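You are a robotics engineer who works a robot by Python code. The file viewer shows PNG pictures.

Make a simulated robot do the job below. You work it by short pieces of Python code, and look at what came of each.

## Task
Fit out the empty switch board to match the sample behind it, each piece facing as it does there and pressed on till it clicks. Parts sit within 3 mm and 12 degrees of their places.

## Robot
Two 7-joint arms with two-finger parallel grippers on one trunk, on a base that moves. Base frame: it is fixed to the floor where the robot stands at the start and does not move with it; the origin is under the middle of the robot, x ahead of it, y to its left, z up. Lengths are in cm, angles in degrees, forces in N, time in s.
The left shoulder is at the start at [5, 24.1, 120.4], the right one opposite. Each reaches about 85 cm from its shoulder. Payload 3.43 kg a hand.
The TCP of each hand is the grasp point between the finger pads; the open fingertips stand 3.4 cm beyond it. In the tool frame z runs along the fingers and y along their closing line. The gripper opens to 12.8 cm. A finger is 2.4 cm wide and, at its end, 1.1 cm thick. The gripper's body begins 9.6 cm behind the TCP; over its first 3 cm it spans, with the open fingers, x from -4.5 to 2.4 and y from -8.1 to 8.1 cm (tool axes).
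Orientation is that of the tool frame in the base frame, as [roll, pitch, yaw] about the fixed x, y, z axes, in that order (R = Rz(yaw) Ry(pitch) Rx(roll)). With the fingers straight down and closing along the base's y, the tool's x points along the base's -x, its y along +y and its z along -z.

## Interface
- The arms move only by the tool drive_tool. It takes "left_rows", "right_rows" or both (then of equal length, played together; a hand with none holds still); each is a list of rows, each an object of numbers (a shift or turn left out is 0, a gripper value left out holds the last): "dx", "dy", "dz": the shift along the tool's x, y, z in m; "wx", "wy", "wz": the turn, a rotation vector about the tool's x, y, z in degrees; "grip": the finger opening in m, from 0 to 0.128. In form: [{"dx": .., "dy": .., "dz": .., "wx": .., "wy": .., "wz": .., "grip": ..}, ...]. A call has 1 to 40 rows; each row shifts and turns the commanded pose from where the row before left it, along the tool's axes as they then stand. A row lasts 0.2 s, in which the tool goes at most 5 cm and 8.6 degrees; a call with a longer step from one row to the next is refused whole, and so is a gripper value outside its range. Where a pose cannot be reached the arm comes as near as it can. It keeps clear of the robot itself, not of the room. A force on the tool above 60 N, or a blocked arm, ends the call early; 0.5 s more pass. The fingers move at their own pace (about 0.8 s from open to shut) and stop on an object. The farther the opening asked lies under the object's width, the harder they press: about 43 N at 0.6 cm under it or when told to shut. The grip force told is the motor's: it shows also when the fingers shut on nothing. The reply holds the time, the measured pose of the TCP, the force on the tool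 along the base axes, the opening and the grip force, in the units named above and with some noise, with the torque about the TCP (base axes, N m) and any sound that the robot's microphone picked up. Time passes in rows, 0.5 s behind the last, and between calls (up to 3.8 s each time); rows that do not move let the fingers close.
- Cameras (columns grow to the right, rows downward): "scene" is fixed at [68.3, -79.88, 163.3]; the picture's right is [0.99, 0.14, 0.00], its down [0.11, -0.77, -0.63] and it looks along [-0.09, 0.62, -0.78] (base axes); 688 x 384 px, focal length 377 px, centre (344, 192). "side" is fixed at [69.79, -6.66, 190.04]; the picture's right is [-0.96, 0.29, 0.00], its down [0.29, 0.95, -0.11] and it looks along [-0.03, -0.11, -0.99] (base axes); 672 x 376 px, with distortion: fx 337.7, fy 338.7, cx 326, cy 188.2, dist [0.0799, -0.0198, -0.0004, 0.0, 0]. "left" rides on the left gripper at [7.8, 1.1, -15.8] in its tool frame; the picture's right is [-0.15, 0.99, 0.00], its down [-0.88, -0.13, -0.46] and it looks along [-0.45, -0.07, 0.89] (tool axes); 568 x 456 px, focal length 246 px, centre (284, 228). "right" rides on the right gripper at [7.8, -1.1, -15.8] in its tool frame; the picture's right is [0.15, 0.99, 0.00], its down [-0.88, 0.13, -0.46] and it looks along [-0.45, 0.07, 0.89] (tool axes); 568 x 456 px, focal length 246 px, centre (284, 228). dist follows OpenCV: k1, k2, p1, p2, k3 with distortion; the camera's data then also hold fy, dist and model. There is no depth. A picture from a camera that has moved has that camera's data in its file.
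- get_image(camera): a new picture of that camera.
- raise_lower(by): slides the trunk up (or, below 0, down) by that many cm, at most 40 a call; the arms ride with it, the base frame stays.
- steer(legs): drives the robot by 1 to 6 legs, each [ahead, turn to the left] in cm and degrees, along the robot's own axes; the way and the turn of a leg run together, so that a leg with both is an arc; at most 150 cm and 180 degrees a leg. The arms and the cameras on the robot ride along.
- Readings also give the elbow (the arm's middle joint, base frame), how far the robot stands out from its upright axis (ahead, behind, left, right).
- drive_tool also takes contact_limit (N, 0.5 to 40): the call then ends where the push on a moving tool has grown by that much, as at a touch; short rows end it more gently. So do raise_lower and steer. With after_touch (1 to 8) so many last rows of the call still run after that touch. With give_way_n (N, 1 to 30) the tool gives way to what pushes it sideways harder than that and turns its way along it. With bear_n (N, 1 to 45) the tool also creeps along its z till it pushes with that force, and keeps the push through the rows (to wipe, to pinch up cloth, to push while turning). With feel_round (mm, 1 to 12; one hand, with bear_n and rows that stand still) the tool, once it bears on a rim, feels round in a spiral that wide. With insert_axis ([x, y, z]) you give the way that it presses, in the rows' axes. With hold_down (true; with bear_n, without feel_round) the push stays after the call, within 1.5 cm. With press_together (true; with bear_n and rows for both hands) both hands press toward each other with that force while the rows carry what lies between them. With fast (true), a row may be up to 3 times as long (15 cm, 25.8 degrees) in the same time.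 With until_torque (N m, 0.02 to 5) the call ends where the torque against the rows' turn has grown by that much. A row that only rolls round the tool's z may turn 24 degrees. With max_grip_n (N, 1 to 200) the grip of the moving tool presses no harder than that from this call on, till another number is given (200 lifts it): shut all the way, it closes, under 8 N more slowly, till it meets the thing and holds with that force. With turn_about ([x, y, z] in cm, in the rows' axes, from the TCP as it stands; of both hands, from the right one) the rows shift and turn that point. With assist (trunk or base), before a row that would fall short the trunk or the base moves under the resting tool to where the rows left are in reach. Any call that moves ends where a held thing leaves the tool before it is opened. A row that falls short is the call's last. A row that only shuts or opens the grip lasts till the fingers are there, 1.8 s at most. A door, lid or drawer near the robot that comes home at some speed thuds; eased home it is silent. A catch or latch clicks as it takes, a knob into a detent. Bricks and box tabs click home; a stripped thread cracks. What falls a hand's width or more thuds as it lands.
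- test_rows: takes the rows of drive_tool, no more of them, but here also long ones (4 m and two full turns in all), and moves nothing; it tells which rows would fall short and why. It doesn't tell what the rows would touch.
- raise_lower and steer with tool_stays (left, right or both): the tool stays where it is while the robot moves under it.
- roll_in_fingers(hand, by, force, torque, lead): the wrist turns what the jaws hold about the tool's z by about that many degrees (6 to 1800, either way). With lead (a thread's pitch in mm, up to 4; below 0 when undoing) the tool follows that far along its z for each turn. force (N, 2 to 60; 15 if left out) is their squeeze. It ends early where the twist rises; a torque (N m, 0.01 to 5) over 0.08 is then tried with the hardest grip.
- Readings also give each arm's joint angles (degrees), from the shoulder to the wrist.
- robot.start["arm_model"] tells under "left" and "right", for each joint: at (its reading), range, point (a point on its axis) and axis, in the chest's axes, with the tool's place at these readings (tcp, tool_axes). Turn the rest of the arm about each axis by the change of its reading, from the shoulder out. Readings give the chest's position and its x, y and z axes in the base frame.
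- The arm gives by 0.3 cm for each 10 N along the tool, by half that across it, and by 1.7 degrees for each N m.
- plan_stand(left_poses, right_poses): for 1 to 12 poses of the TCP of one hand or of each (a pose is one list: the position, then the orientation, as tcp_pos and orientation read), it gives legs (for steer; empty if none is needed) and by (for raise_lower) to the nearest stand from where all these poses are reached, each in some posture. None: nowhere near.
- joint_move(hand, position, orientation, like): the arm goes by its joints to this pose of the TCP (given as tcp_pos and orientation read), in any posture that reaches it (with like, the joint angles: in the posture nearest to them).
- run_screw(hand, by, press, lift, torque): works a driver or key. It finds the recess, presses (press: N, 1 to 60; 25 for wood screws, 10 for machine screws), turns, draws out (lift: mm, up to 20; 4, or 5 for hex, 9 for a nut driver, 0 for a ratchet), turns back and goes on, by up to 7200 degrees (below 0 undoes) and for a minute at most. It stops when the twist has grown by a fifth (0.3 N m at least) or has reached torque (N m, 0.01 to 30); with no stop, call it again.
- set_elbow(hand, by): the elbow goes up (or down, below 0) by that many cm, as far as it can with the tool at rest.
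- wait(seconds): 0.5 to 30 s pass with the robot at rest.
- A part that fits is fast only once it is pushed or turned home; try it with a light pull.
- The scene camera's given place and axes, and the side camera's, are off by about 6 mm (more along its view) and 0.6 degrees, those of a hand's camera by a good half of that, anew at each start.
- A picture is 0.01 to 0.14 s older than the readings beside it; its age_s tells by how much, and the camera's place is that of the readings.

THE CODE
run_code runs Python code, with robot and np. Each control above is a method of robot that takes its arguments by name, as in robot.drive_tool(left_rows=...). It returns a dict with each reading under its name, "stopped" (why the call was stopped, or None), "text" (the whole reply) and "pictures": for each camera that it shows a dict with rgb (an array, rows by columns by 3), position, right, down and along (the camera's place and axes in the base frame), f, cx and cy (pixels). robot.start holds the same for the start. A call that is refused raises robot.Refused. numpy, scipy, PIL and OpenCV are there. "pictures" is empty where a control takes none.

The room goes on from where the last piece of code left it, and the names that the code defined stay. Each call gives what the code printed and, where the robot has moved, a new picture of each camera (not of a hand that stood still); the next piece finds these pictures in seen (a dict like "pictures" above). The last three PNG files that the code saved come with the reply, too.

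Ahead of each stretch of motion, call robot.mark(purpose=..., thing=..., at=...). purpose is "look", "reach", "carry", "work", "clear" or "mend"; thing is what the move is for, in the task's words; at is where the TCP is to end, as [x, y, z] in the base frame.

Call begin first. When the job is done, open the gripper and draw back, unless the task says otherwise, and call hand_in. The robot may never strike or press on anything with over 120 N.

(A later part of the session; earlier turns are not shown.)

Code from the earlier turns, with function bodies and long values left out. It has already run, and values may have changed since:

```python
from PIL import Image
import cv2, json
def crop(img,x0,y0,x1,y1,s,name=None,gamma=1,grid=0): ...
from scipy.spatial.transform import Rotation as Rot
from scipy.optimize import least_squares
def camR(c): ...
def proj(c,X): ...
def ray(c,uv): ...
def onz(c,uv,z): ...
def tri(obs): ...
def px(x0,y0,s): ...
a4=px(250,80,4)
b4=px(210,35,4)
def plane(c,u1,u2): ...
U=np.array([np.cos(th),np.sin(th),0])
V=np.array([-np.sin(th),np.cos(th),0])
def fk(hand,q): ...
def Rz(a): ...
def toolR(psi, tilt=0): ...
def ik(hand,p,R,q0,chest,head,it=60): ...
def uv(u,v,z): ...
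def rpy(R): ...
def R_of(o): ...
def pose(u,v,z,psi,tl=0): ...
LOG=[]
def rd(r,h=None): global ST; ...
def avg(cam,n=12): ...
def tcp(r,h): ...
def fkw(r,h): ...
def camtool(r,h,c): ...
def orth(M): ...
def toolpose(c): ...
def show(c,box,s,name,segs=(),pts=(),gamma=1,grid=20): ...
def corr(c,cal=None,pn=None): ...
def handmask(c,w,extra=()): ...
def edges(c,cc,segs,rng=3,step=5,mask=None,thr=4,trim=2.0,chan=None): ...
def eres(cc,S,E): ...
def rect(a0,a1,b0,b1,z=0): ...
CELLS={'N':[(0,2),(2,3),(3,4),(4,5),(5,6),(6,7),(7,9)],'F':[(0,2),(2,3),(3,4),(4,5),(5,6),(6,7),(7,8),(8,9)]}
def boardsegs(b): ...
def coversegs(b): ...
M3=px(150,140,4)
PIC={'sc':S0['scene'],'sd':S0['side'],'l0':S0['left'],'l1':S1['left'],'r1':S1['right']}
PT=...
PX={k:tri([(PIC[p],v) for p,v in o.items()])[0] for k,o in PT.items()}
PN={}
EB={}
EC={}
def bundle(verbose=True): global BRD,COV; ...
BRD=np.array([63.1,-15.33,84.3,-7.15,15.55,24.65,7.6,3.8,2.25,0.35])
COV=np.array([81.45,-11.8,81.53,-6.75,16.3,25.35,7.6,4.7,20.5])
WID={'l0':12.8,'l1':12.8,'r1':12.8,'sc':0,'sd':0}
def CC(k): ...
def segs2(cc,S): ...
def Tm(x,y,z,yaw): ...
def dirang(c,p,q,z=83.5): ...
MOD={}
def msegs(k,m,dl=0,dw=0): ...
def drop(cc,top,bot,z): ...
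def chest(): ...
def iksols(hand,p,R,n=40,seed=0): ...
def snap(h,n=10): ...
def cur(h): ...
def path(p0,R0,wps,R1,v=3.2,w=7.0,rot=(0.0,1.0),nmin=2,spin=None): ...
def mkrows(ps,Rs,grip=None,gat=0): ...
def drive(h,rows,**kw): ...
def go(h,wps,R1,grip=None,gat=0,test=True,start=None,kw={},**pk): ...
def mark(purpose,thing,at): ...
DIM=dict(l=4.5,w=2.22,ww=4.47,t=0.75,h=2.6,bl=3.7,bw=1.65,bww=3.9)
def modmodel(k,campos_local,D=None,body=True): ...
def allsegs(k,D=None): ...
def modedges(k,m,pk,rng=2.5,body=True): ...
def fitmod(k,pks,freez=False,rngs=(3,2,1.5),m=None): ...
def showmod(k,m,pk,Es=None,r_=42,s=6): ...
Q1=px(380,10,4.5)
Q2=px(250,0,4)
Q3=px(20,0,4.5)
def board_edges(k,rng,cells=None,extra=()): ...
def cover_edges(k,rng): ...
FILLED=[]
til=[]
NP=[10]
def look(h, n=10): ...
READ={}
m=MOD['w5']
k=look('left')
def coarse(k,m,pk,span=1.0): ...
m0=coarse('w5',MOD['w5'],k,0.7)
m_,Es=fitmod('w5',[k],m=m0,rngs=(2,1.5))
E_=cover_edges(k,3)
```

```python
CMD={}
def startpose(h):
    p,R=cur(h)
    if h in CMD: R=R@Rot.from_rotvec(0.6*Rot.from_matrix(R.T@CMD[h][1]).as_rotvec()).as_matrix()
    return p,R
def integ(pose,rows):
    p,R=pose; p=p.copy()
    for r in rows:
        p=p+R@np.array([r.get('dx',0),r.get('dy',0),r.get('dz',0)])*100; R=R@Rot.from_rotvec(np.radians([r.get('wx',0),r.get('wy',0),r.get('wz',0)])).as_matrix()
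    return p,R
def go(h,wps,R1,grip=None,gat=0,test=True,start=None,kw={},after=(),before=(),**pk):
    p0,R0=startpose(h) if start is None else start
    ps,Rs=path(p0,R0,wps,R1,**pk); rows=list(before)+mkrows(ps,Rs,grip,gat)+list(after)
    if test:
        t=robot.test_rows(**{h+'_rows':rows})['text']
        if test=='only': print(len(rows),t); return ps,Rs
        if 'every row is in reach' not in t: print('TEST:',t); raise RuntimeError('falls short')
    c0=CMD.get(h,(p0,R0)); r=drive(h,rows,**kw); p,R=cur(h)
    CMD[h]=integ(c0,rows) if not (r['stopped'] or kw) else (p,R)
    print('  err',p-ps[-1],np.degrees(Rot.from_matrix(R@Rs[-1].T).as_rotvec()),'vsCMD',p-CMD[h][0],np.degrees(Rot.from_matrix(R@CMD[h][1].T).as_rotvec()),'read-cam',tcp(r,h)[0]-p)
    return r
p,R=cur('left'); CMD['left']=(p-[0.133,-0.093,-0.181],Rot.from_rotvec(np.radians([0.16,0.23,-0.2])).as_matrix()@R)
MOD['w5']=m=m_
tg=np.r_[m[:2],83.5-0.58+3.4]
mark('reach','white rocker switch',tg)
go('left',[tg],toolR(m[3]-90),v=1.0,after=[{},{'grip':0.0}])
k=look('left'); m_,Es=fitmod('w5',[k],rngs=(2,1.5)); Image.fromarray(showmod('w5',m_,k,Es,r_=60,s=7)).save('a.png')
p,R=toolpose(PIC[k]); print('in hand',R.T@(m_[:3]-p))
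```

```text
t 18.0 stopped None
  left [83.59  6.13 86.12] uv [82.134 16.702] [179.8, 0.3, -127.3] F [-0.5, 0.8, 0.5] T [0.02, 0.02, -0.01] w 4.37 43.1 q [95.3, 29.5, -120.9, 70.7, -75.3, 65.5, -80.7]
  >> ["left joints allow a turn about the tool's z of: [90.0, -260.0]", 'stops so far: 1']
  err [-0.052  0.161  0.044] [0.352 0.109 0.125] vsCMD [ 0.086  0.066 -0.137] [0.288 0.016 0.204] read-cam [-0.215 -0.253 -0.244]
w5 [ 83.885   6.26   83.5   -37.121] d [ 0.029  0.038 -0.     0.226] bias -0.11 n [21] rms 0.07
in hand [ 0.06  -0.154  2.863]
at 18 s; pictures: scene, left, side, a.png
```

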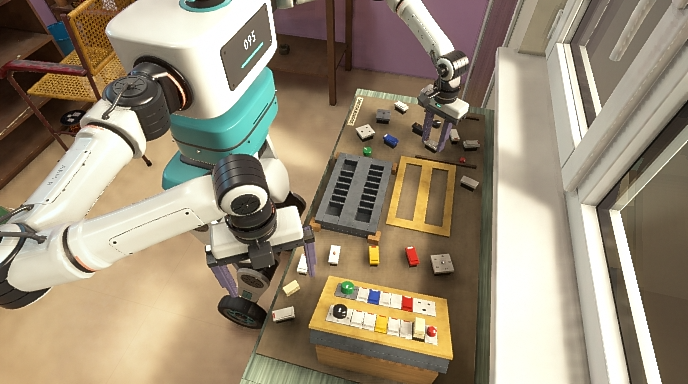

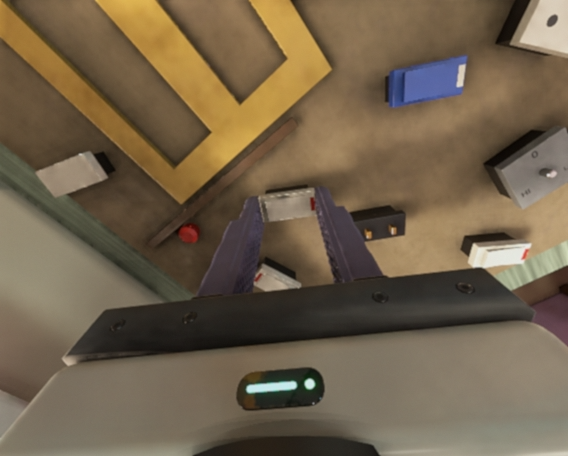

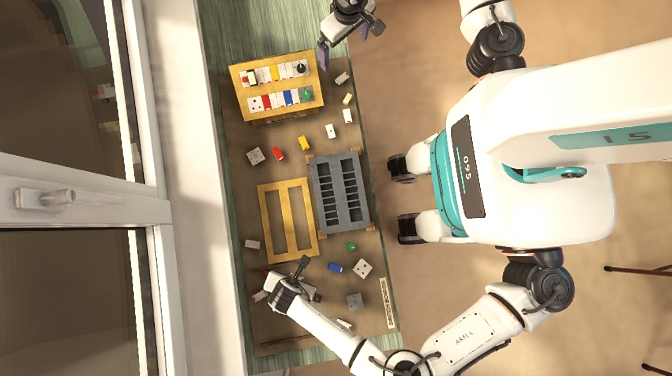

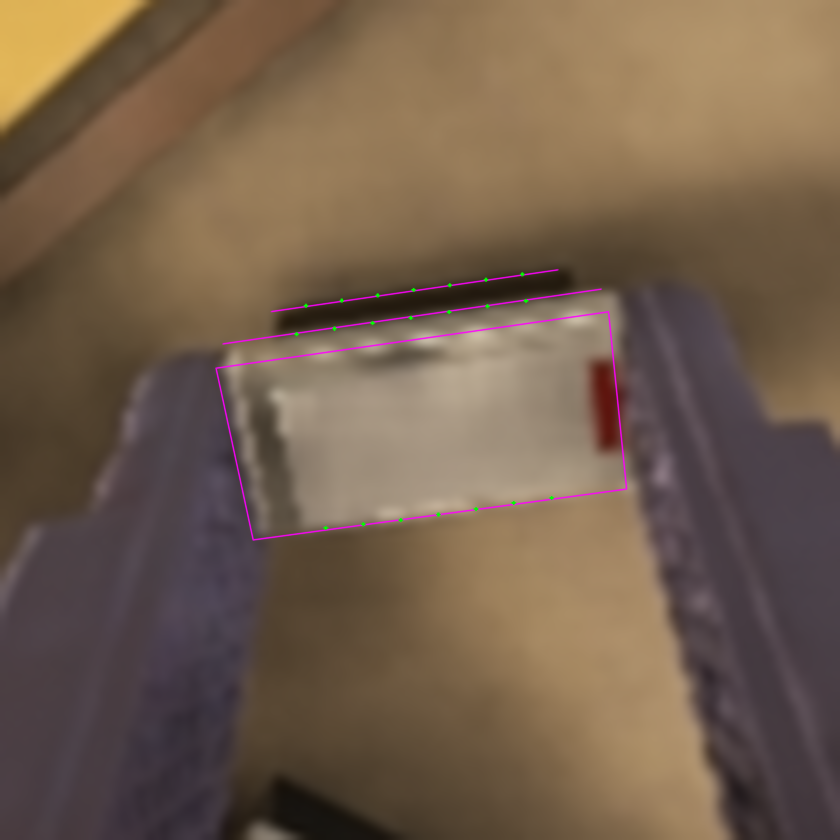

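```python
def slot(nm_,b=None):
    b=BRD if b is None else b; k0,k1=CELLS[nm_[0]][int(nm_[1])-1]
    return Tm(*b[:4])([(1 if nm_[0]=='F' else -1)*b[6]/2,((k0+k1)/2-4.5)*b[8],0])
HELD={}
def held_pose(h,pk):
    p,R=toolpose(PIC[pk]); k,t,Rm=HELD[h]; return R@t+p,R@Rm
def set_held(h,k,m,pk,centre_y=True):
    p,R=toolpose(PIC[pk]); t=R.T@(m[:3]-p); Rm=R.T@Rz(m[3])
    if centre_y:
        t[1]=0
        # the pads square the part: snap its axis to the closing line
        i=np.argmax(np.abs(Rm[1])); ax=Rm[:,i]; tgt=np.array([0,np.sign(ax[1]),0.]); v=np.cross(ax,tgt); Rm=Rot.from_rotvec(v).as_matrix()@Rm
    HELD[h]=(k,t,Rm); print('held',k,t,rpy(Rm))
def tool_for(h,top,yaw):
    k,t,Rm=HELD[h]; R=Rz(yaw)@Rm.T; return top-R@t,R
def carry(h,nm_,up=3.2,gap=0.8,spin=None,via=(),**kw):
    k=HELD[h][0]; top=slot(nm_)+[0,0,DIM['h']+gap]; p1,R1=tool_for(h,top,BRD[3]); p0,R0=startpose(h)
    zt=p1[2]+up; d=p1-p0; d[2]=0
    wps=[p0+[0,0,2.5],np.r_[(p0+0.18*d)[:2],zt-0.8]]+list(via)+[np.r_[(p0+0.55*d)[:2],zt],np.r_[(p0+0.92*d)[:2],zt-1.2],p1]
    return go(h,wps,R1,rot=(0.15,0.9),spin=spin,after=[{}],**kw)
def held_hull(h,pk):
    k=HELD[h][0]; c,R=held_pose(h,pk); return allsegs(k).reshape(-1,3)@R.T+c
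def seated_hulls():
    out=[]
    for nm_,k in SEAT.items():
        c=slot(nm_)+[0,0,DIM['t']]; Q=allsegs(k)[:8].reshape(-1,3); Q=np.vstack([Q,Q[:8]*[0.9,0.8,1]+[0,0,0.45]]); out.append(Tm(*c,BRD[3])(Q))
    return out
SEAT={}
def boardfit(pk,h=None,rngs=(3,1.5)):
    b=BRD.copy(); cc=CC(pk); ex=seated_hulls()+([held_hull(h,pk)] if h in HELD else []); m=handmask(PIC[pk],WID[pk],ex)
    for rng in rngs:
        S,pol=boardsegs(b); keep=[i for i in range(4) if (np.cross(S[i,1]-S[i,0],[0,0,1])@(cc['position']-S[i,0])<0)]
        for j,nm_ in enumerate([r+str(i+1) for r in 'NF' for i in range(len(CELLS[r]))]):
            if nm_ not in SEAT: keep+=list(range(4+4*j,8+4*j))
        E_=edges(PIC[pk],cc,(S,pol),rng=rng,mask=m,step=8); E_=E_[np.isin(E_[:,0],keep)]
        def f(x): return np.r_[(eres(cc,boardsegs(np.r_[x[:4],BRD[4:]])[0],E_)+x[4]*np.where(E_[:,0]<4,0,1))/0.4,(x[:4]-BRD[:4])/[.2,.2,.12,.4],x[4]/0.5]
        s=least_squares(f,np.r_[b[:4],0],loss='soft_l1'); b[:4]=s.x[:4]
    print('board d',b[:4]-BRD[:4],'bias',round(s.x[4],2),'n',len(E_),'rms',round(float(np.sqrt(np.mean(s.fun**2))*0.4),2))
    return b,E_
def heldfit(h,pk,rngs=(2,1.5)):
    k,t,Rm=HELD[h]; cc=CC(pk); p,R=toolpose(PIC[pk]); A_=allsegs(k); x=np.zeros(4)
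    def pose(x): return p+R@(t+[x[0],0,x[1]]),R@Rot.from_rotvec([0,np.radians(x[2]),0]).as_matrix()@Rm
    white=k[0]=='w' or k in('ind','blank','socket','dimW','yellow')
    for rng in rngs:
        c,Rw=pose(x); tag=modmodel(k,(cc['position']-c)@Rw); S=A_@Rw.T+c
        E_=edges(PIC[pk],cc,(S[tag],[0 if g>=8 or not white else -1 for g in tag]),rng=rng,step=5,mask=handmask(PIC[pk],WID[pk]),thr=3,trim=2.5); E_[:,0]=np.array(tag)[E_[:,0].astype(int)]
        def f(x):
            c,Rw=pose(x); return np.r_[(eres(cc,A_@Rw.T+c,E_)+x[3]*np.where(E_[:,0]>=8,-1,1))/0.4,x/[.1,.04,0.7,.3]]
        s=least_squares(f,x,loss='soft_l1'); x=s.x
    print('held d(x,z,tilt,bias)',x,'n',len(E_),'rms',round(float(np.sqrt(np.mean(s.fun**2))*0.4),2))
    c,Rw=pose(x); return (k,R.T@(c-p),R.T@Rw),(A_@Rw.T+c)[sorted(set(tag)|{0,1,2,3})],E_
def hoverview(h,name='a.png'):
    pk=look(h); b,E1=boardfit(pk,h); hd,S,E2=heldfit(h,pk); cc=CC(pk)
    show(PIC[pk],(150,90,420,280),5,name,segs2(cc,boardsegs(b)[0])+segs2(cc,S),np.vstack([E1,E2])[:,2:4],grid=0)
    return pk,b,hd
set_held('left','w5',m_,k)
mark('carry','white rocker switch',slot('F6')+[0,0,3.66])
carry('left','F6')
pk,b,hd=hoverview('left')
```

```text
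held w5 [0.06  0.    2.863] [179.785   0.    -90.   ]
t 21.1 stopped None
  left [ 67.18 -11.55  90.79] uv [68.103 -2.92 ] [179.9, 0.0, -97.1] F [1.4, -1.4, -0.2] T [0.0, -0.02, 0.01] w 4.37 43.1 q [105.7, 11.2, -120.3, 95.8, -75.5, 62.3, -10.4]
  >> ["left joints allow a turn about the tool's z of: [160.0, -200.0]", 'stops so far: 1']
  err [-0.119 -0.028  0.134] [-0.197  0.017  0.341] vsCMD [-0.008  0.005 -0.036] [-0.081  0.024  0.423] read-cam [-0.116 -0.148 -0.083]
board d [-0.11   0.24  -0.022  0.272] bias 0.4 n 234 rms 0.2
held d(x,z,tilt,bias) [-0.021 -0.015  2.7    0.071] n 21 rms 0.35
at 21 s; pictures: scene, left, side, a.png
```

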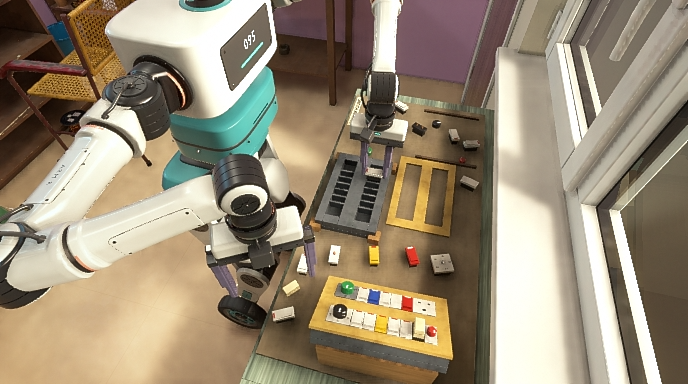

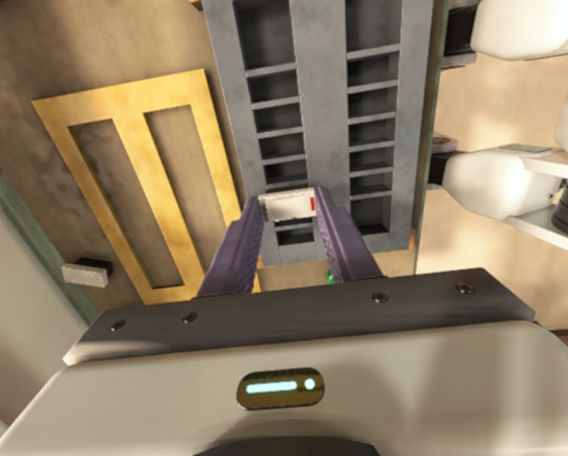

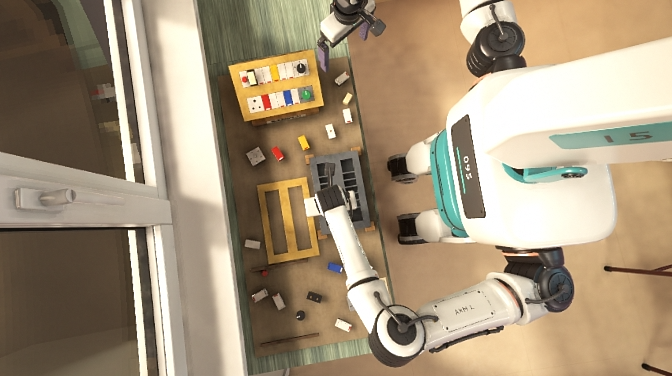

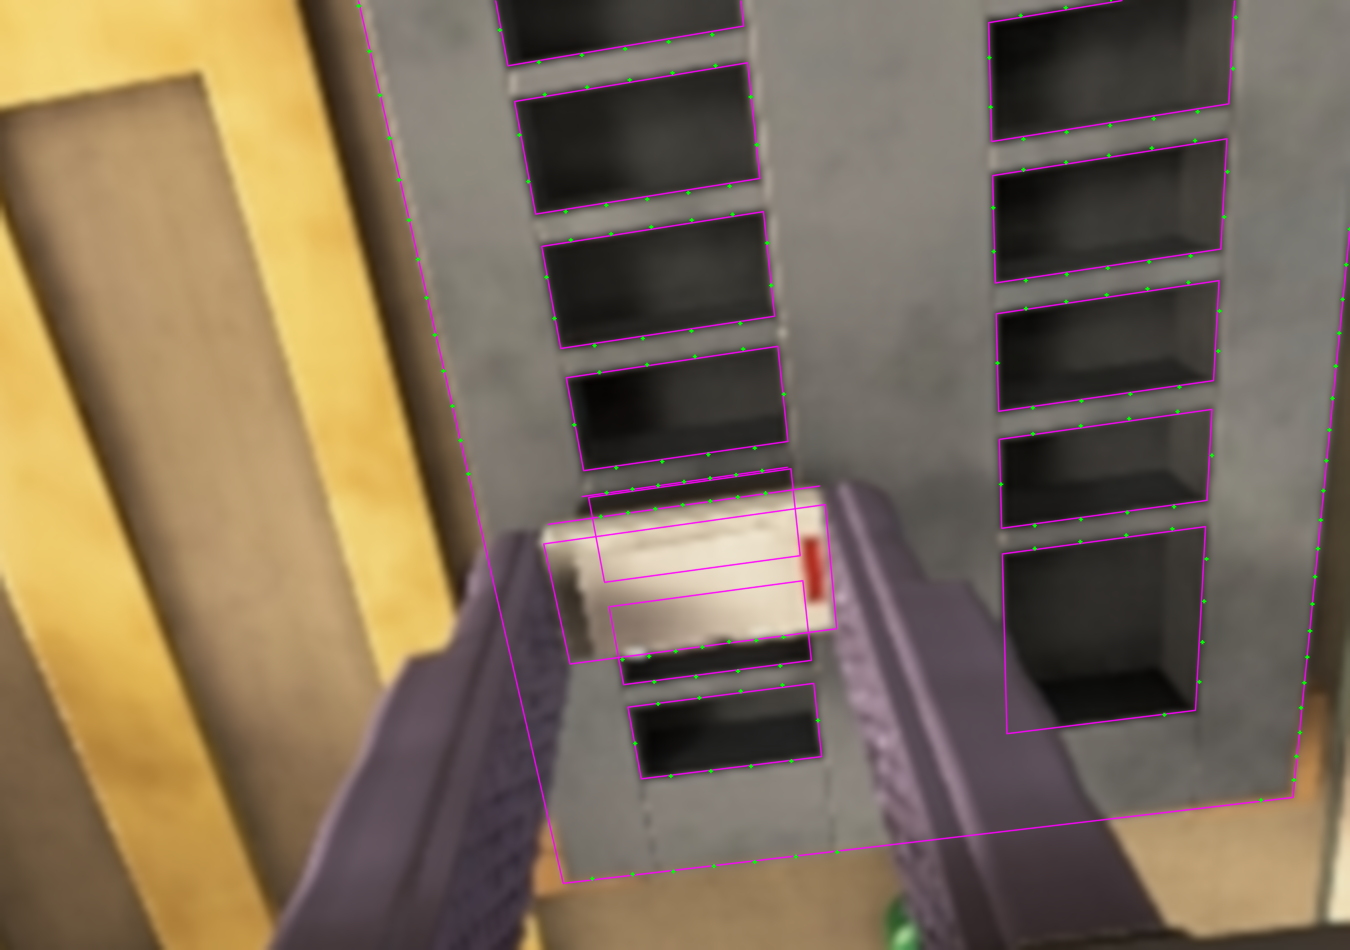

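```python
print([k for k in PIC]); 
_,EB[pk]=boardfit(pk,'left')
for k in ['l11','l12']: EC[k]=cover_edges(k,2.5)
EC[pk]=cover_edges(pk,4); 
bundle()
print(PIC[pk]['position'],READ[pk]['chest position'],READ[pk]['robot x, y, heading'],READ[pk]['chest axes'])
```

```text
['sc', 'sd', 'l0', 'l1', 'r1', 'r2', 'l2', 'l11', 'l12', 'l13']
board d [-0.11   0.24  -0.022  0.272] bias 0.4 n 234 rms 0.2
{'prior': (91, 0.58), 'pts': (196, 0.42), 'tipleft': (8, 0.68), 'tipright': (8, 0.91), 'bsc': (67, 0.32), 'bsd': (98, 0.28), 'bl0': (35, 0.51), 'bl1': (228, 0.41), 'br1': (70, 0.39), 'br2': (20, 0.93), 'bl13': (234, 0.27), 'csc': (20, 0.1), 'csd': (20, 0.09), 'cl1': (31, 0.11), 'cr1': (2, 0.26), 'cl2': (57, 0.08), 'cl11': (71, 0.11), 'cl12': (79, 0.11), 'cl13': (47, 0.08)}
scene [ 0.103  0.092  0.809 -0.114 -0.094 -0.203] [0.29  0.278 0.234 0.152 0.163 0.161]
side [-0.047  0.118 -0.33   0.214  0.164  0.232] [0.41  0.405 0.178 0.214 0.22  0.112]
left [-0.192  0.007  0.102  0.374  0.347  0.108] [0.042 0.042 0.06  0.092 0.091 0.089]
right [-0.15   0.051  0.702  0.07   0.263  0.048] [0.065 0.062 0.064 0.154 0.152 0.098]
BRD [ 63.023 -15.371  84.517  -7.136  15.679  24.615   7.632   3.832   2.252   0.462] [0.044 0.045 0.085 0.097]
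COV [ 81.321 -11.802  81.516  -6.79   16.265  25.283   7.639   4.643  20.33 ]
{'l0': [-0.04, 0.04, 0.03, 0.01, -0.01, -0.0], 'l1': [0.02, -0.02, -0.08, -0.03, -0.0, 0.08], 'r1': [0.0, 0.04, 0.02, -0.04, -0.01, 0.03], 'r2': [-0.02, 0.03, 0.0, 0.02, -0.0, 0.01], 'l2': [0.02, 0.02, 0.02, 0.01, -0.01, 0.04], 'l11': [-0.05, 0.06, 0.0, -0.0, 0.02, -0.01], 'l12': [0.0, -0.09, -0.01, -0.03, -0.0, 0.01], 'l13': [0.09, -0.17, -0.0, 0.01, -0.01, -0.16]}
[ 65.27 -19.02 106.67] [24.61, -7.0, 120.47] [24.55, -6.71, -10.2] [[0.9852, -0.1713, 0.0], [0.1713, 0.9852, 0.0], [0.0, 0.0, 1.0]]
at 21 s; pictures: none, as the robot has not moved
```

```python
PN.pop(pk,None)
def refit_held(h,pk,body=False):
    k,t,Rm=HELD[h]; cc=CC(pk); p,R=toolpose(PIC[pk]); A_=allsegs(k); x=np.zeros(3)
    def pose(x): return p+R@(t+[x[0],0,x[1]]),R@Rm
    white=k[0]=='w' or k in('ind','blank','socket','dimW','yellow')
    for rng in (2,1.5):
        c,Rw=pose(x); tag=modmodel(k,(cc['position']-c)@Rw,body=body); S=A_@Rw.T+c
        E_=edges(PIC[pk],cc,(S[tag],[0 if g>=8 or not white else -1 for g in tag]),rng=rng,step=5,mask=handmask(PIC[pk],WID[pk]),thr=3,trim=2.5); E_[:,0]=np.array(tag)[E_[:,0].astype(int)]
        def f(x):
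            c,Rw=pose(x); return np.r_[(eres(cc,A_@Rw.T+c,E_)+x[2]*np.where(E_[:,0]>=8,-1,1))/0.4,x/[.1,.02,.4]]
        s=least_squares(f,x,loss='soft_l1'); x=s.x
    print('held d(x,z,bias)',x,'n',len(E_),'rms',round(float(np.sqrt(np.mean(s.fun**2))*0.4),2))
    c,Rw=pose(x); return (k,R.T@(c-p),R.T@Rw),(A_@Rw.T+c)[sorted(set(tag)|{0,1,2,3})],E_
def offset(h,nm_,pk,b):
    c,Rw=held_pose(h,pk); bot=c-DIM['h']*Rw[:,2]; d=slot(nm_,b)-bot; dy=(b[3]-np.degrees(np.arctan2(Rw[1,0],Rw[0,0]))+90)%180-90
    print('to pocket: du,dv,dz',np.array([d@U,d@V,d[2]]),'dyaw',round(dy,2),'tilt',np.degrees(np.array([Rw[:,2]@U,Rw[:,2]@V])))
    return d,dy
def hoverview(h,nm_,name='a.png',update=False):
    pk=look(h); b,E1=boardfit(pk,h); hd,S,E2=refit_held(h,pk); cc=CC(pk)
    if update: HELD[h]=hd
    show(PIC[pk],(190,130,390,270),5,name,segs2(cc,boardsegs(b)[0])+segs2(cc,S),np.vstack([E1,E2])[:,2:4],grid=0)
    return (pk,b)+offset(h,nm_,pk,b)
PN.pop('l12',None); HELD['left']=refit_held('left','l12',True)[0]; print(HELD['left'][1]); refit_held('left',pk)
b,_=boardfit(pk,'left'); d,dy=offset('left','F6',pk,b)
def nudge(h,d,dyaw=0,n=2,after=(),kw={}):
    p,R=cur(h); ps=[p+np.array(d)*s for s in np.linspace(0,1,n+1)]; Rs=[Rz(dyaw*s)@R for s in np.linspace(0,1,n+1)]
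    rows=mkrows(ps,Rs)+list(after); r=drive(h,rows,**kw); p1,R1=cur(h); print('  moved',p1-p,'asked',d)
    CMD[h]=integ(CMD[h],rows) if not r['stopped'] and 'bear_n' not in kw else (p1,R1)
    return r
nudge('left',d+[0,0,0.3],dy,after=[{}])
pk,b,d,dy=hoverview('left','F6')
```

```text
held d(x,z,bias) [ 0.013 -0.    -0.105] n 21 rms 0.07
[ 0.073 -0.     2.863]
held d(x,z,bias) [-0.013 -0.     0.13 ] n 14 rms 0.16
board d [-0.081  0.162 -0.001  0.167] bias 0.09 n 231 rms 0.14
to pocket: du,dv,dz [-0.045  0.279 -0.893] dyaw -0.12 tilt [-0.009  0.197]
t 21.7 stopped None
  left [ 67.22 -11.22  90.27] uv [68.101 -2.588] [179.9, 0.0, -97.1] F [0.9, -0.3, -0.1] T [0.0, 0.0, 0.02] w 4.37 42.8 q [105.3, 11.5, -120.8, 96.2, -76.2, 61.7, -10.2]
  >> ["left joints allow a turn about the tool's z of: [160.0, -200.0]", 'stops so far: 1']
  moved [-0.149  0.165 -0.514] asked [-0.01   0.282 -0.593]
board d [-0.175  0.036  0.048 -0.059] bias 0.1 n 245 rms 0.15
held d(x,z,bias) [-0.013 -0.     0.115] n 14 rms 0.15
to pocket: du,dv,dz [ 0.074 -0.011 -0.332] dyaw -0.18 tilt [0.094 0.277]
at 22 s; pictures: scene, left, side, a.png
```

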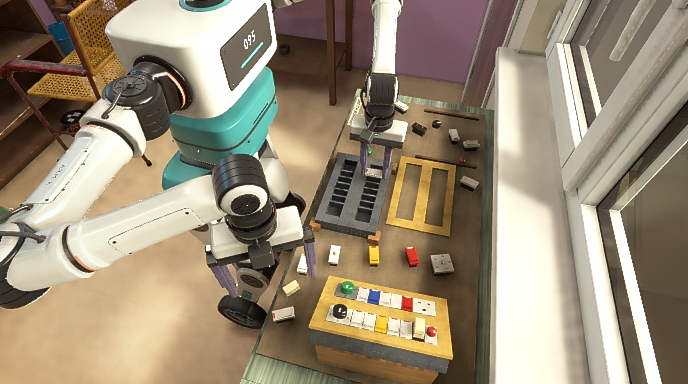

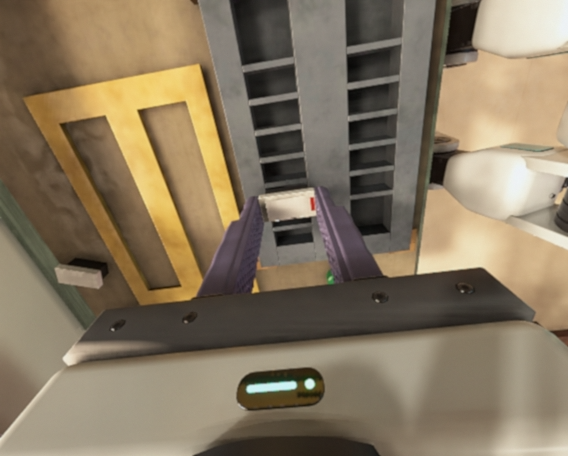

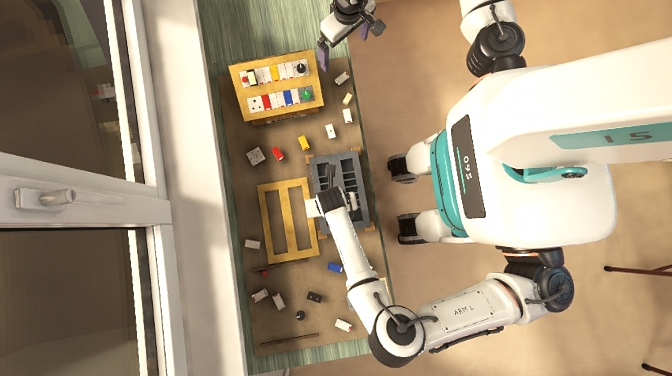

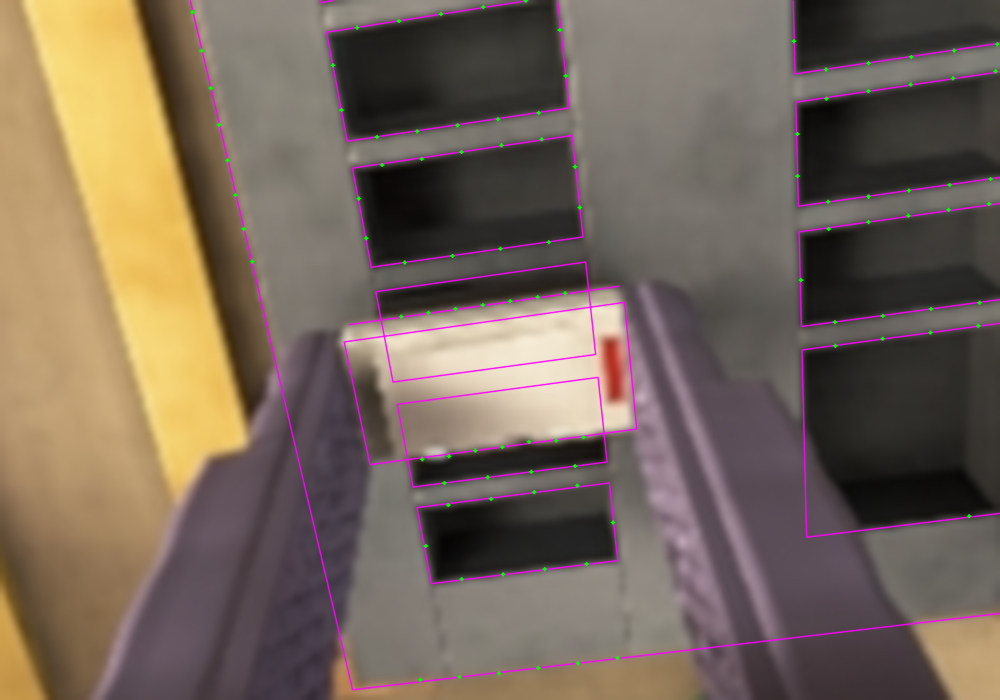

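```python
def vrows(h,first,steps,dyaw=0):
    p,R=cur(h); R=startpose(h)[1]; ps=[p,p+np.array(first)]; Rs=[R,Rz(dyaw)@R]
    for s in steps: ps.append(ps[-1]+[0,0,-s]); Rs.append(Rs[-1])
    return mkrows(ps,Rs)
mark('work','white rocker switch',slot('F6')+[0,0,3.66])
z0=cur('left')[0][2]
r=drive('left',vrows('left',[d[0],d[1],-0.05],[0.12,0.15,0.15,0.15,0.35,0.4,0.35,0.2,0.15,0.15,0.15,0.15],dy),contact_limit=8)
print(z0-cur('left')[0][2])
pk,b,d,dy=hoverview('left','F6')
```

```text
t 23.7 stopped stopped in row 7 (left hand): the force on the tool changed by as much as was asked; the commanded pose now lies on the row's line, as far along as the tool got
  left [ 67.3  -11.37  89.72] uv [68.199 -2.726] [179.9, 0.0, -97.6] F [-0.7, 0.9, 1.2] T [0.01, 0.01, -0.03] w 4.37 42.7 q [104.6, 11.3, -121.0, 95.6, -76.7, 61.5, -10.8]
  >> ["left joints allow a turn about the tool's z of: [160.0, -200.0]", 'stops so far: 1', "stopped in row 7 (left hand): the force on the tool changed by as much as was asked; the commanded pose now lies on the row's line, as far along as the tool got"]
0.5479033492884895
board d [-0.111  0.09   0.003 -0.165] bias 0.12 n 243 rms 0.15
held d(x,z,bias) [-0.013 -0.     0.143] n 14 rms 0.16
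to pocket: du,dv,dz [-0.037  0.037  0.172] dyaw 0.33 tilt [0.065 0.201]
at 24 s; pictures: scene, left, side, a.png
```

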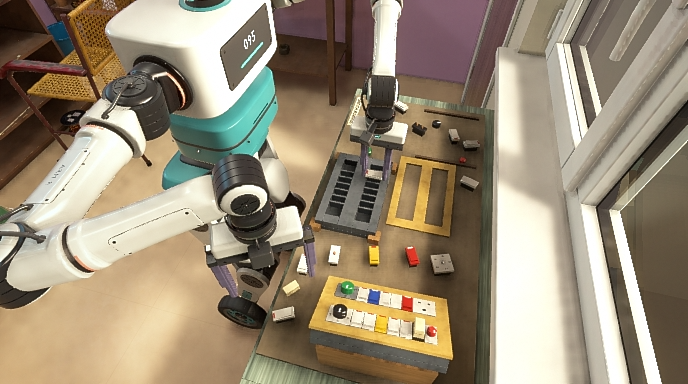

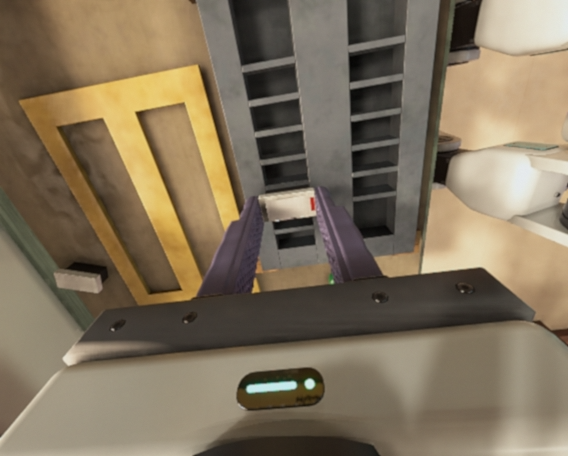

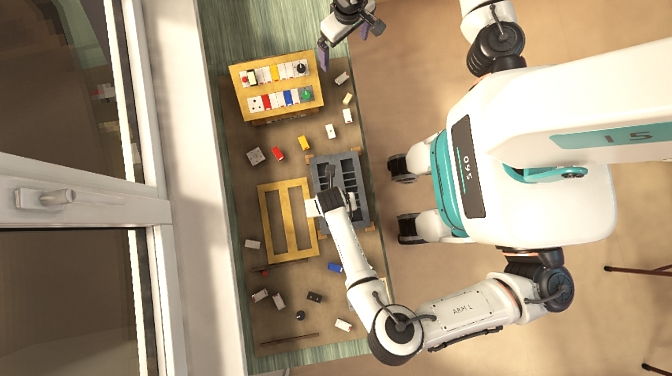

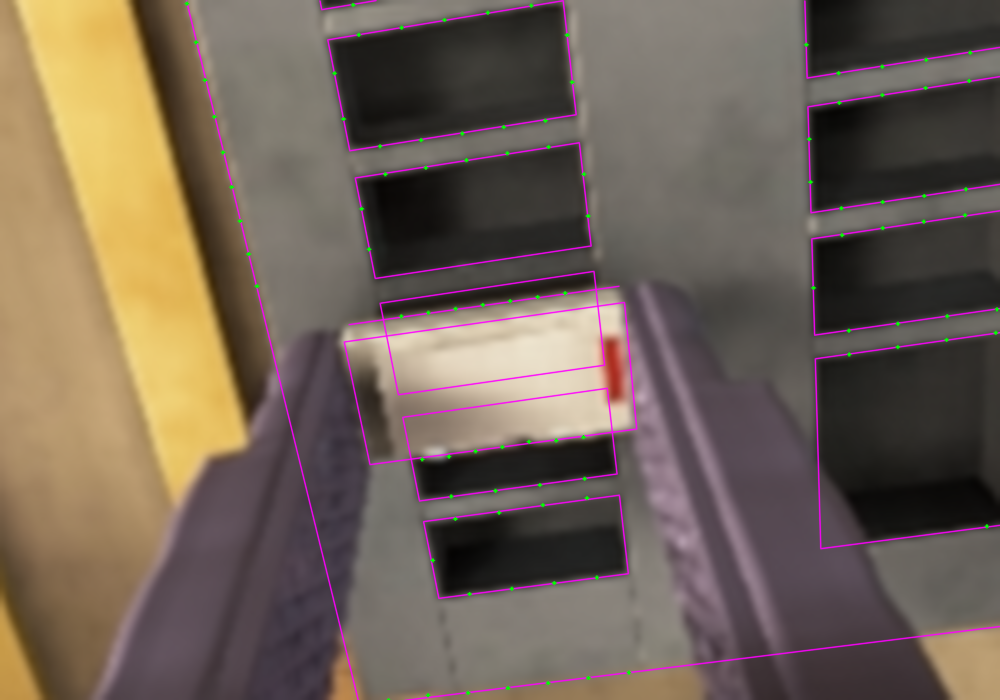

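```python
print(pk)
big=avg('left',40)
a=[crop(PIC[k]['rgb'],252,170,326,222,9,gamma=0.55,grid=10) for k in ['l12','l13','l14']]+[crop(big['rgb'],252,170,326,222,9,gamma=0.55,grid=10)]
Image.fromarray(np.vstack([np.hstack(a[:2]),np.hstack(a[2:])])).save('a.png')
cc=CC(pk); c,Rw=held_pose('left',pk); print(proj(cc,allsegs('w5')[8:]@Rw.T+c).reshape(4,4)); S=boardsegs(b)[0]; j=7+5; print(proj(cc,S[4+4*j:8+4*j]).reshape(4,4))
```

```text
l15
[[307.091 183.849 266.084 189.726]
 [266.084 189.726 269.31  206.525]
 [269.31  206.525 308.982 201.049]
 [308.982 201.049 307.091 183.849]]
[[308.304 183.78  265.536 190.161]
 [265.536 190.161 269.176 208.459]
 [269.176 208.459 310.439 202.546]
 [310.439 202.546 308.304 183.78 ]]
at 24 s; pictures: a.png
```

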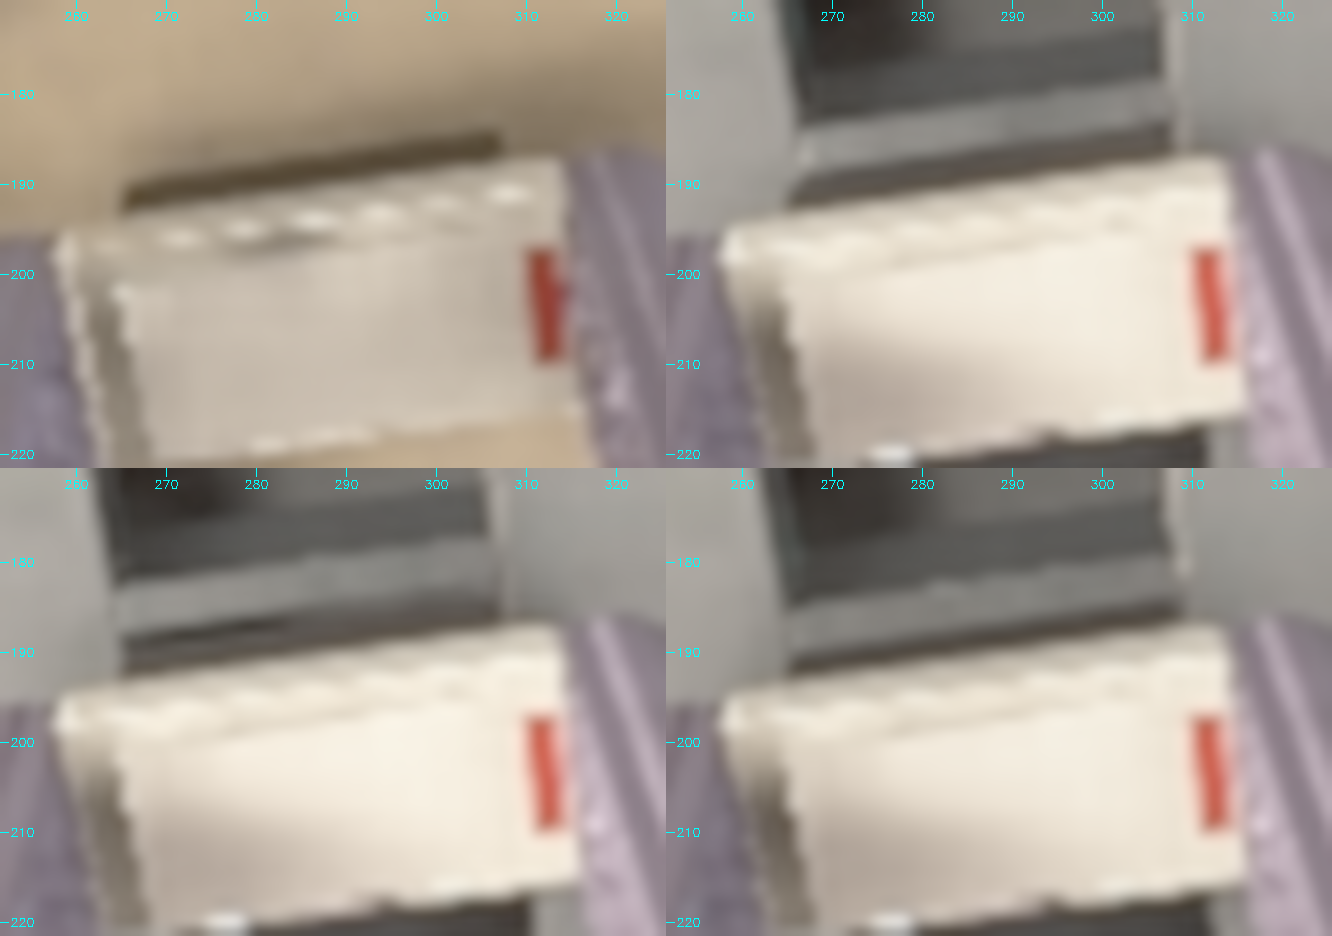

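```python
r=drive('left',[{},{}],bear_n=22,feel_round=2)
CMD['left']=cur('left')
pk,b,d,dy=hoverview('left','F6')
```

```text
t 29.0 stopped stopped in row 2 (left hand): it sank and bears again, or is held from two sides; the commanded pose is now the measured one
  left [ 67.29 -11.31  88.25] uv [68.182 -2.668] [179.9, 0.5, -97.2] F [-2.8, 0.9, 2.2] T [-0.03, -0.06, -0.02] w 4.37 43.0 q [102.9, 10.4, -121.7, 94.7, -78.1, 60.8, -9.8]
  >> ["left joints allow a turn about the tool's z of: [160.0, -200.0]", 'the left tool went since the first touch: [-0.05, -0.03, -1.44]', 'stops so far: 1', 'stopped in row 2 (left hand): it sank and bears again, or is held from two sides; the commanded pose is now the measured one']
board d [-0.045  0.041 -0.175 -0.237] bias 0.17 n 256 rms 0.17
held d(x,z,bias) [-0.027 -0.    -0.03 ] n 13 rms 0.18
to pocket: du,dv,dz [ 0.048 -0.015  1.616] dyaw -0.17 tilt [-0.061 -0.283]
at 29 s; pictures: scene, left, side, a.png
```

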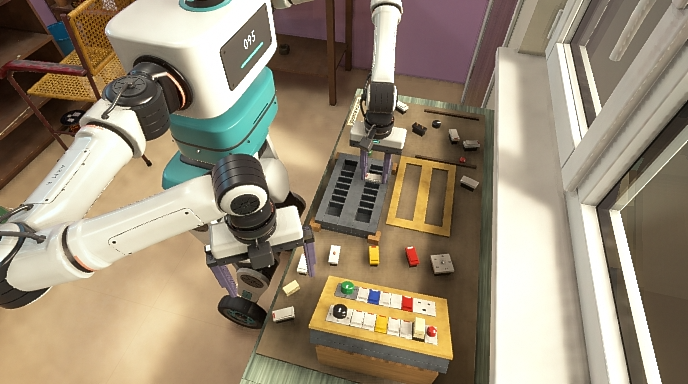

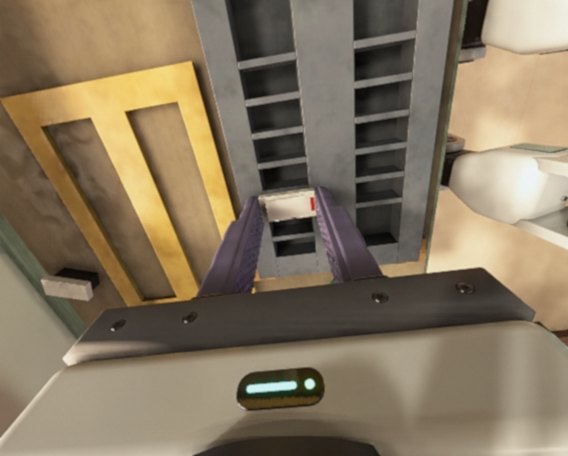

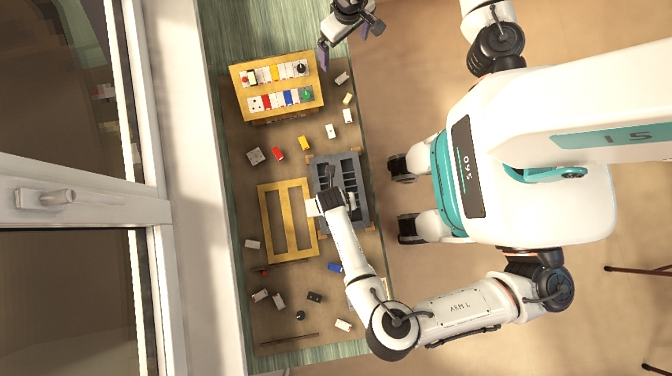

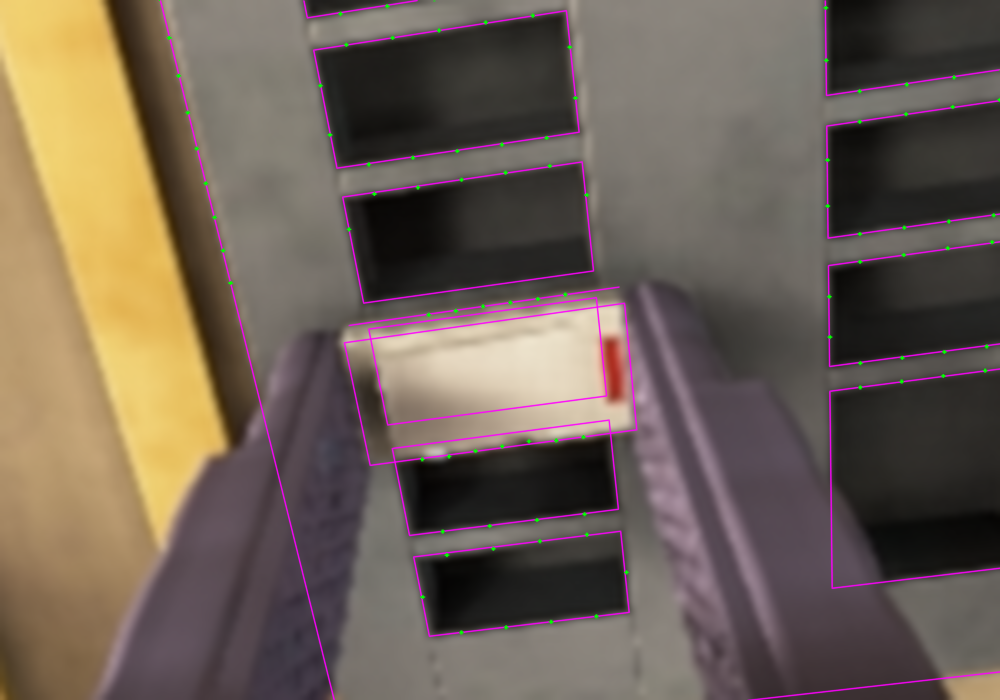

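```python
r=drive('left',[{}]*6,bear_n=34)
CMD['left']=cur('left')
pk,b,d,dy=hoverview('left','F6')
```

```text
t 30.4 stopped None
  left [ 67.29 -11.3   88.24] uv [68.18  -2.658] [-180.0, 0.4, -97.2] F [-5.5, 8.5, 35.2] T [0.03, 0.26, -0.06] w 4.37 42.9 q [102.4, 10.4, -121.6, 94.2, -78.2, 60.9, -10.2]
  >> ["left joints allow a turn about the tool's z of: [160.0, -190.0]", 'stops so far: 1']
board d [-0.083 -0.013 -0.104 -0.122] bias 0.17 n 255 rms 0.16
held d(x,z,bias) [-0.027 -0.    -0.031] n 13 rms 0.19
to pocket: du,dv,dz [ 0.046 -0.009  1.633] dyaw -0.16 tilt [-0.003 -0.099]
at 30 s; pictures: scene, side, a.png
```

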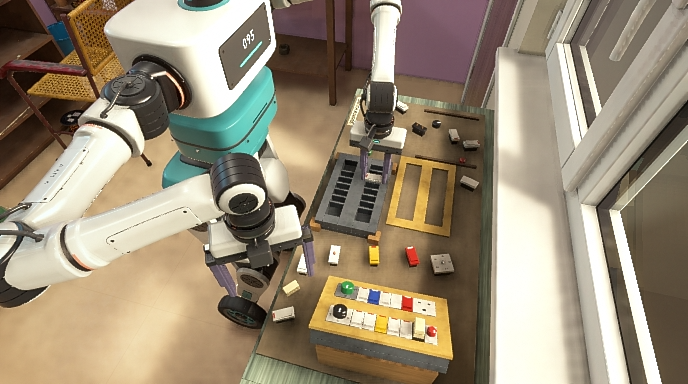

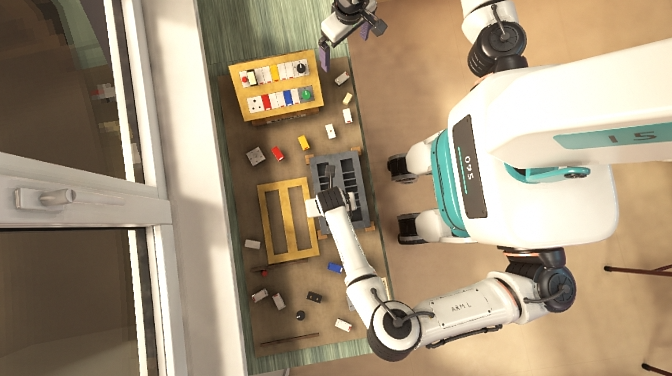

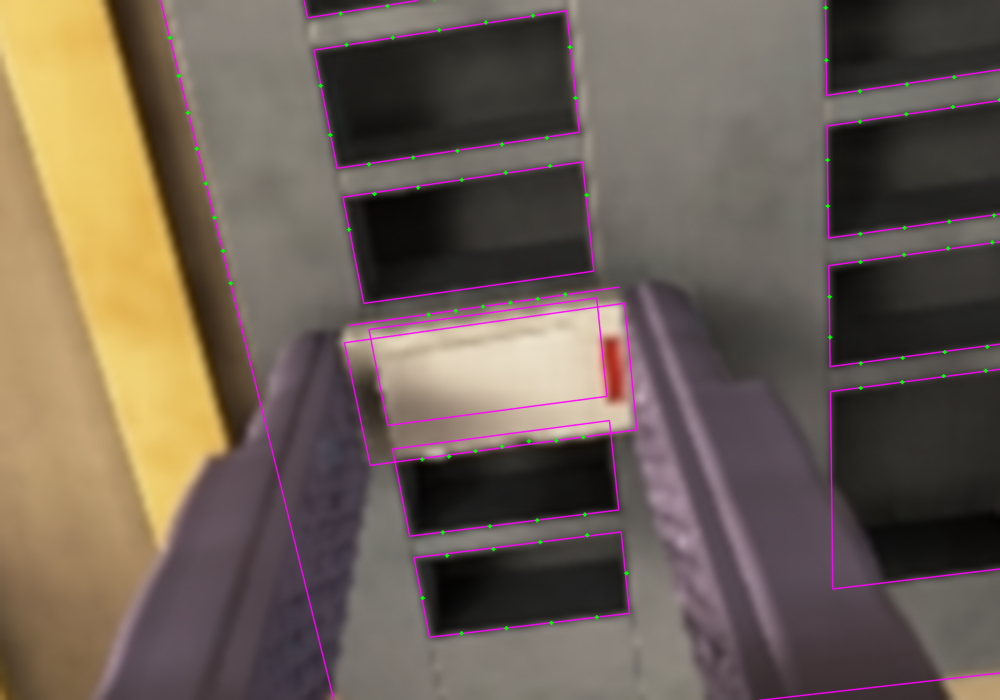

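```python
for l in LOG[-2:]: print([k for k in l if not k.startswith(('left','right'))]); print(l['text'])
sc=avg('scene',10); cs=corr(sc); c=slot('F6'); q=proj(cs,c); print(q)
Q=Tm(*(c+[0,0,0.8]),BRD[3])(allsegs('w5')[:8])
Image.fromarray(np.hstack([show(sc,(q[0]-22,q[1]-25,q[0]+22,q[1]+19),15,None,grid=0),show(sc,(q[0]-22,q[1]-25,q[0]+22,q[1]+19),15,None,segs2(cs,Q)+segs2(cs,boardsegs(BRD)[0]),grid=0)])).save('a.png')
crop(PIC[pk]['rgb'],245,165,335,245,12,'b.png',gamma=0.55,grid=10)
```

```text
['stopped', 'text', 't', 'the left tool went since the first touch', 'trunk travel left (down, up)', 'robot x, y, heading', 'stands out', 'chest position', 'chest axes', 'stops so far', 'stopped in row 2 (left hand)']
t: 29.0
left_tcp_pos: [67.29, -11.31, 88.25]
left_orientation: [179.9, 0.5, -97.2]
left_contact_force: [-2.8, 0.9, 2.2]
left_mean force: [-1.74, 2.07, 7.89]
left_wrist_torque: [-0.03, -0.06, -0.02]
left_grip_width: 4.37
left_grip_force: 43.0
left_joint angles: [102.9, 10.4, -121.7, 94.7, -78.1, 60.8, -9.8]
left_elbow: [63.91, 14.76, 126.33]
right_tcp_pos: [51.35, -50.97, 103.07]
right_orientation: [179.9, -0.2, 113.6]
right_contact_force: [-0.2, 0.5, 0.9]
right_mean force: [-0.07, -0.06, 0.03]
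right_wrist_torque: [0.02, -0.03, -0.03]
right_grip_width: 12.79
right_grip_force: 0.1
right_joint angles: [80.9, 85.7, -68.0, 122.0, -83.5, 101.2, -86.6]
right_elbow: [24.61, -62.4, 120.31]
left joints allow a turn about the tool's z of: [160.0, -200.0]
the left tool went since the first touch: [-0.05, -0.03, -1.44]
trunk travel left (down, up): [-37.6, 2.5]
robot x, y, heading: [24.55, -6.71, -10.2]
stands out: [49.4, 28.0, 34.4, 61.2]
chest position: [24.56, -6.99, 120.43]
chest axes: [[0.9852, -0.1713, 0.0006], [0.1713, 0.9852, -0.0001], [-0.0006, 0.0002, 1.0]]
stops so far: 1
stopped in row 2 (left hand): it sank and bears again, or is held from two sides; the commanded pose is now the measured one
['stopped', 'text', 't', 'trunk travel left (down, up)', 'robot x, y, heading', 'stands out', 'chest position', 'chest axes', 'stops so far']
t: 30.4
left_tcp_pos: [67.29, -11.3, 88.24]
left_orientation: [-180.0, 0.4, -97.2]
left_contact_force: [-5.5, 8.5, 35.2]
left_mean force: [-4.01, 6.28, 27.49]
left_wrist_torque: [0.03, 0.26, -0.06]
left_grip_width: 4.37
left_grip_force: 42.9
left_joint angles: [102.4, 10.4, -121.6, 94.2, -78.2, 60.9, -10.2]
left_elbow: [64.35, 14.75, 126.09]
right_tcp_pos: [51.18, -50.95, 103.04]
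right_orientation: [179.7, 0.1, 113.6]
right_contact_force: [-0.6, 0.3, 0.5]
right_mean force: [0.04, 0.08, 0.13]
right_wrist_torque: [0.0, -0.03, 0.02]
right_grip_width: 12.79
right_grip_force: 0.0
right_joint angles: [80.8, 85.7, -68.2, 122.0, -83.6, 100.9, -86.6]
right_elbow: [24.61, -62.4, 120.31]
left joints allow a turn about the tool's z of: [160.0, -190.0]
trunk travel left (down, up): [-37.6, 2.5]
robot x, y, heading: [24.55, -6.71, -10.2]
stands out: [49.4, 28.0, 34.5, 61.1]
chest position: [24.35, -6.85, 120.43]
chest axes: [[0.9852, -0.1712, 0.003], [0.1712, 0.9852, -0.0005], [-0.0029, 0.001, 1.0]]
stops so far: 1
[373.153 178.947]
at 30 s; pictures: a.png, b.png
```

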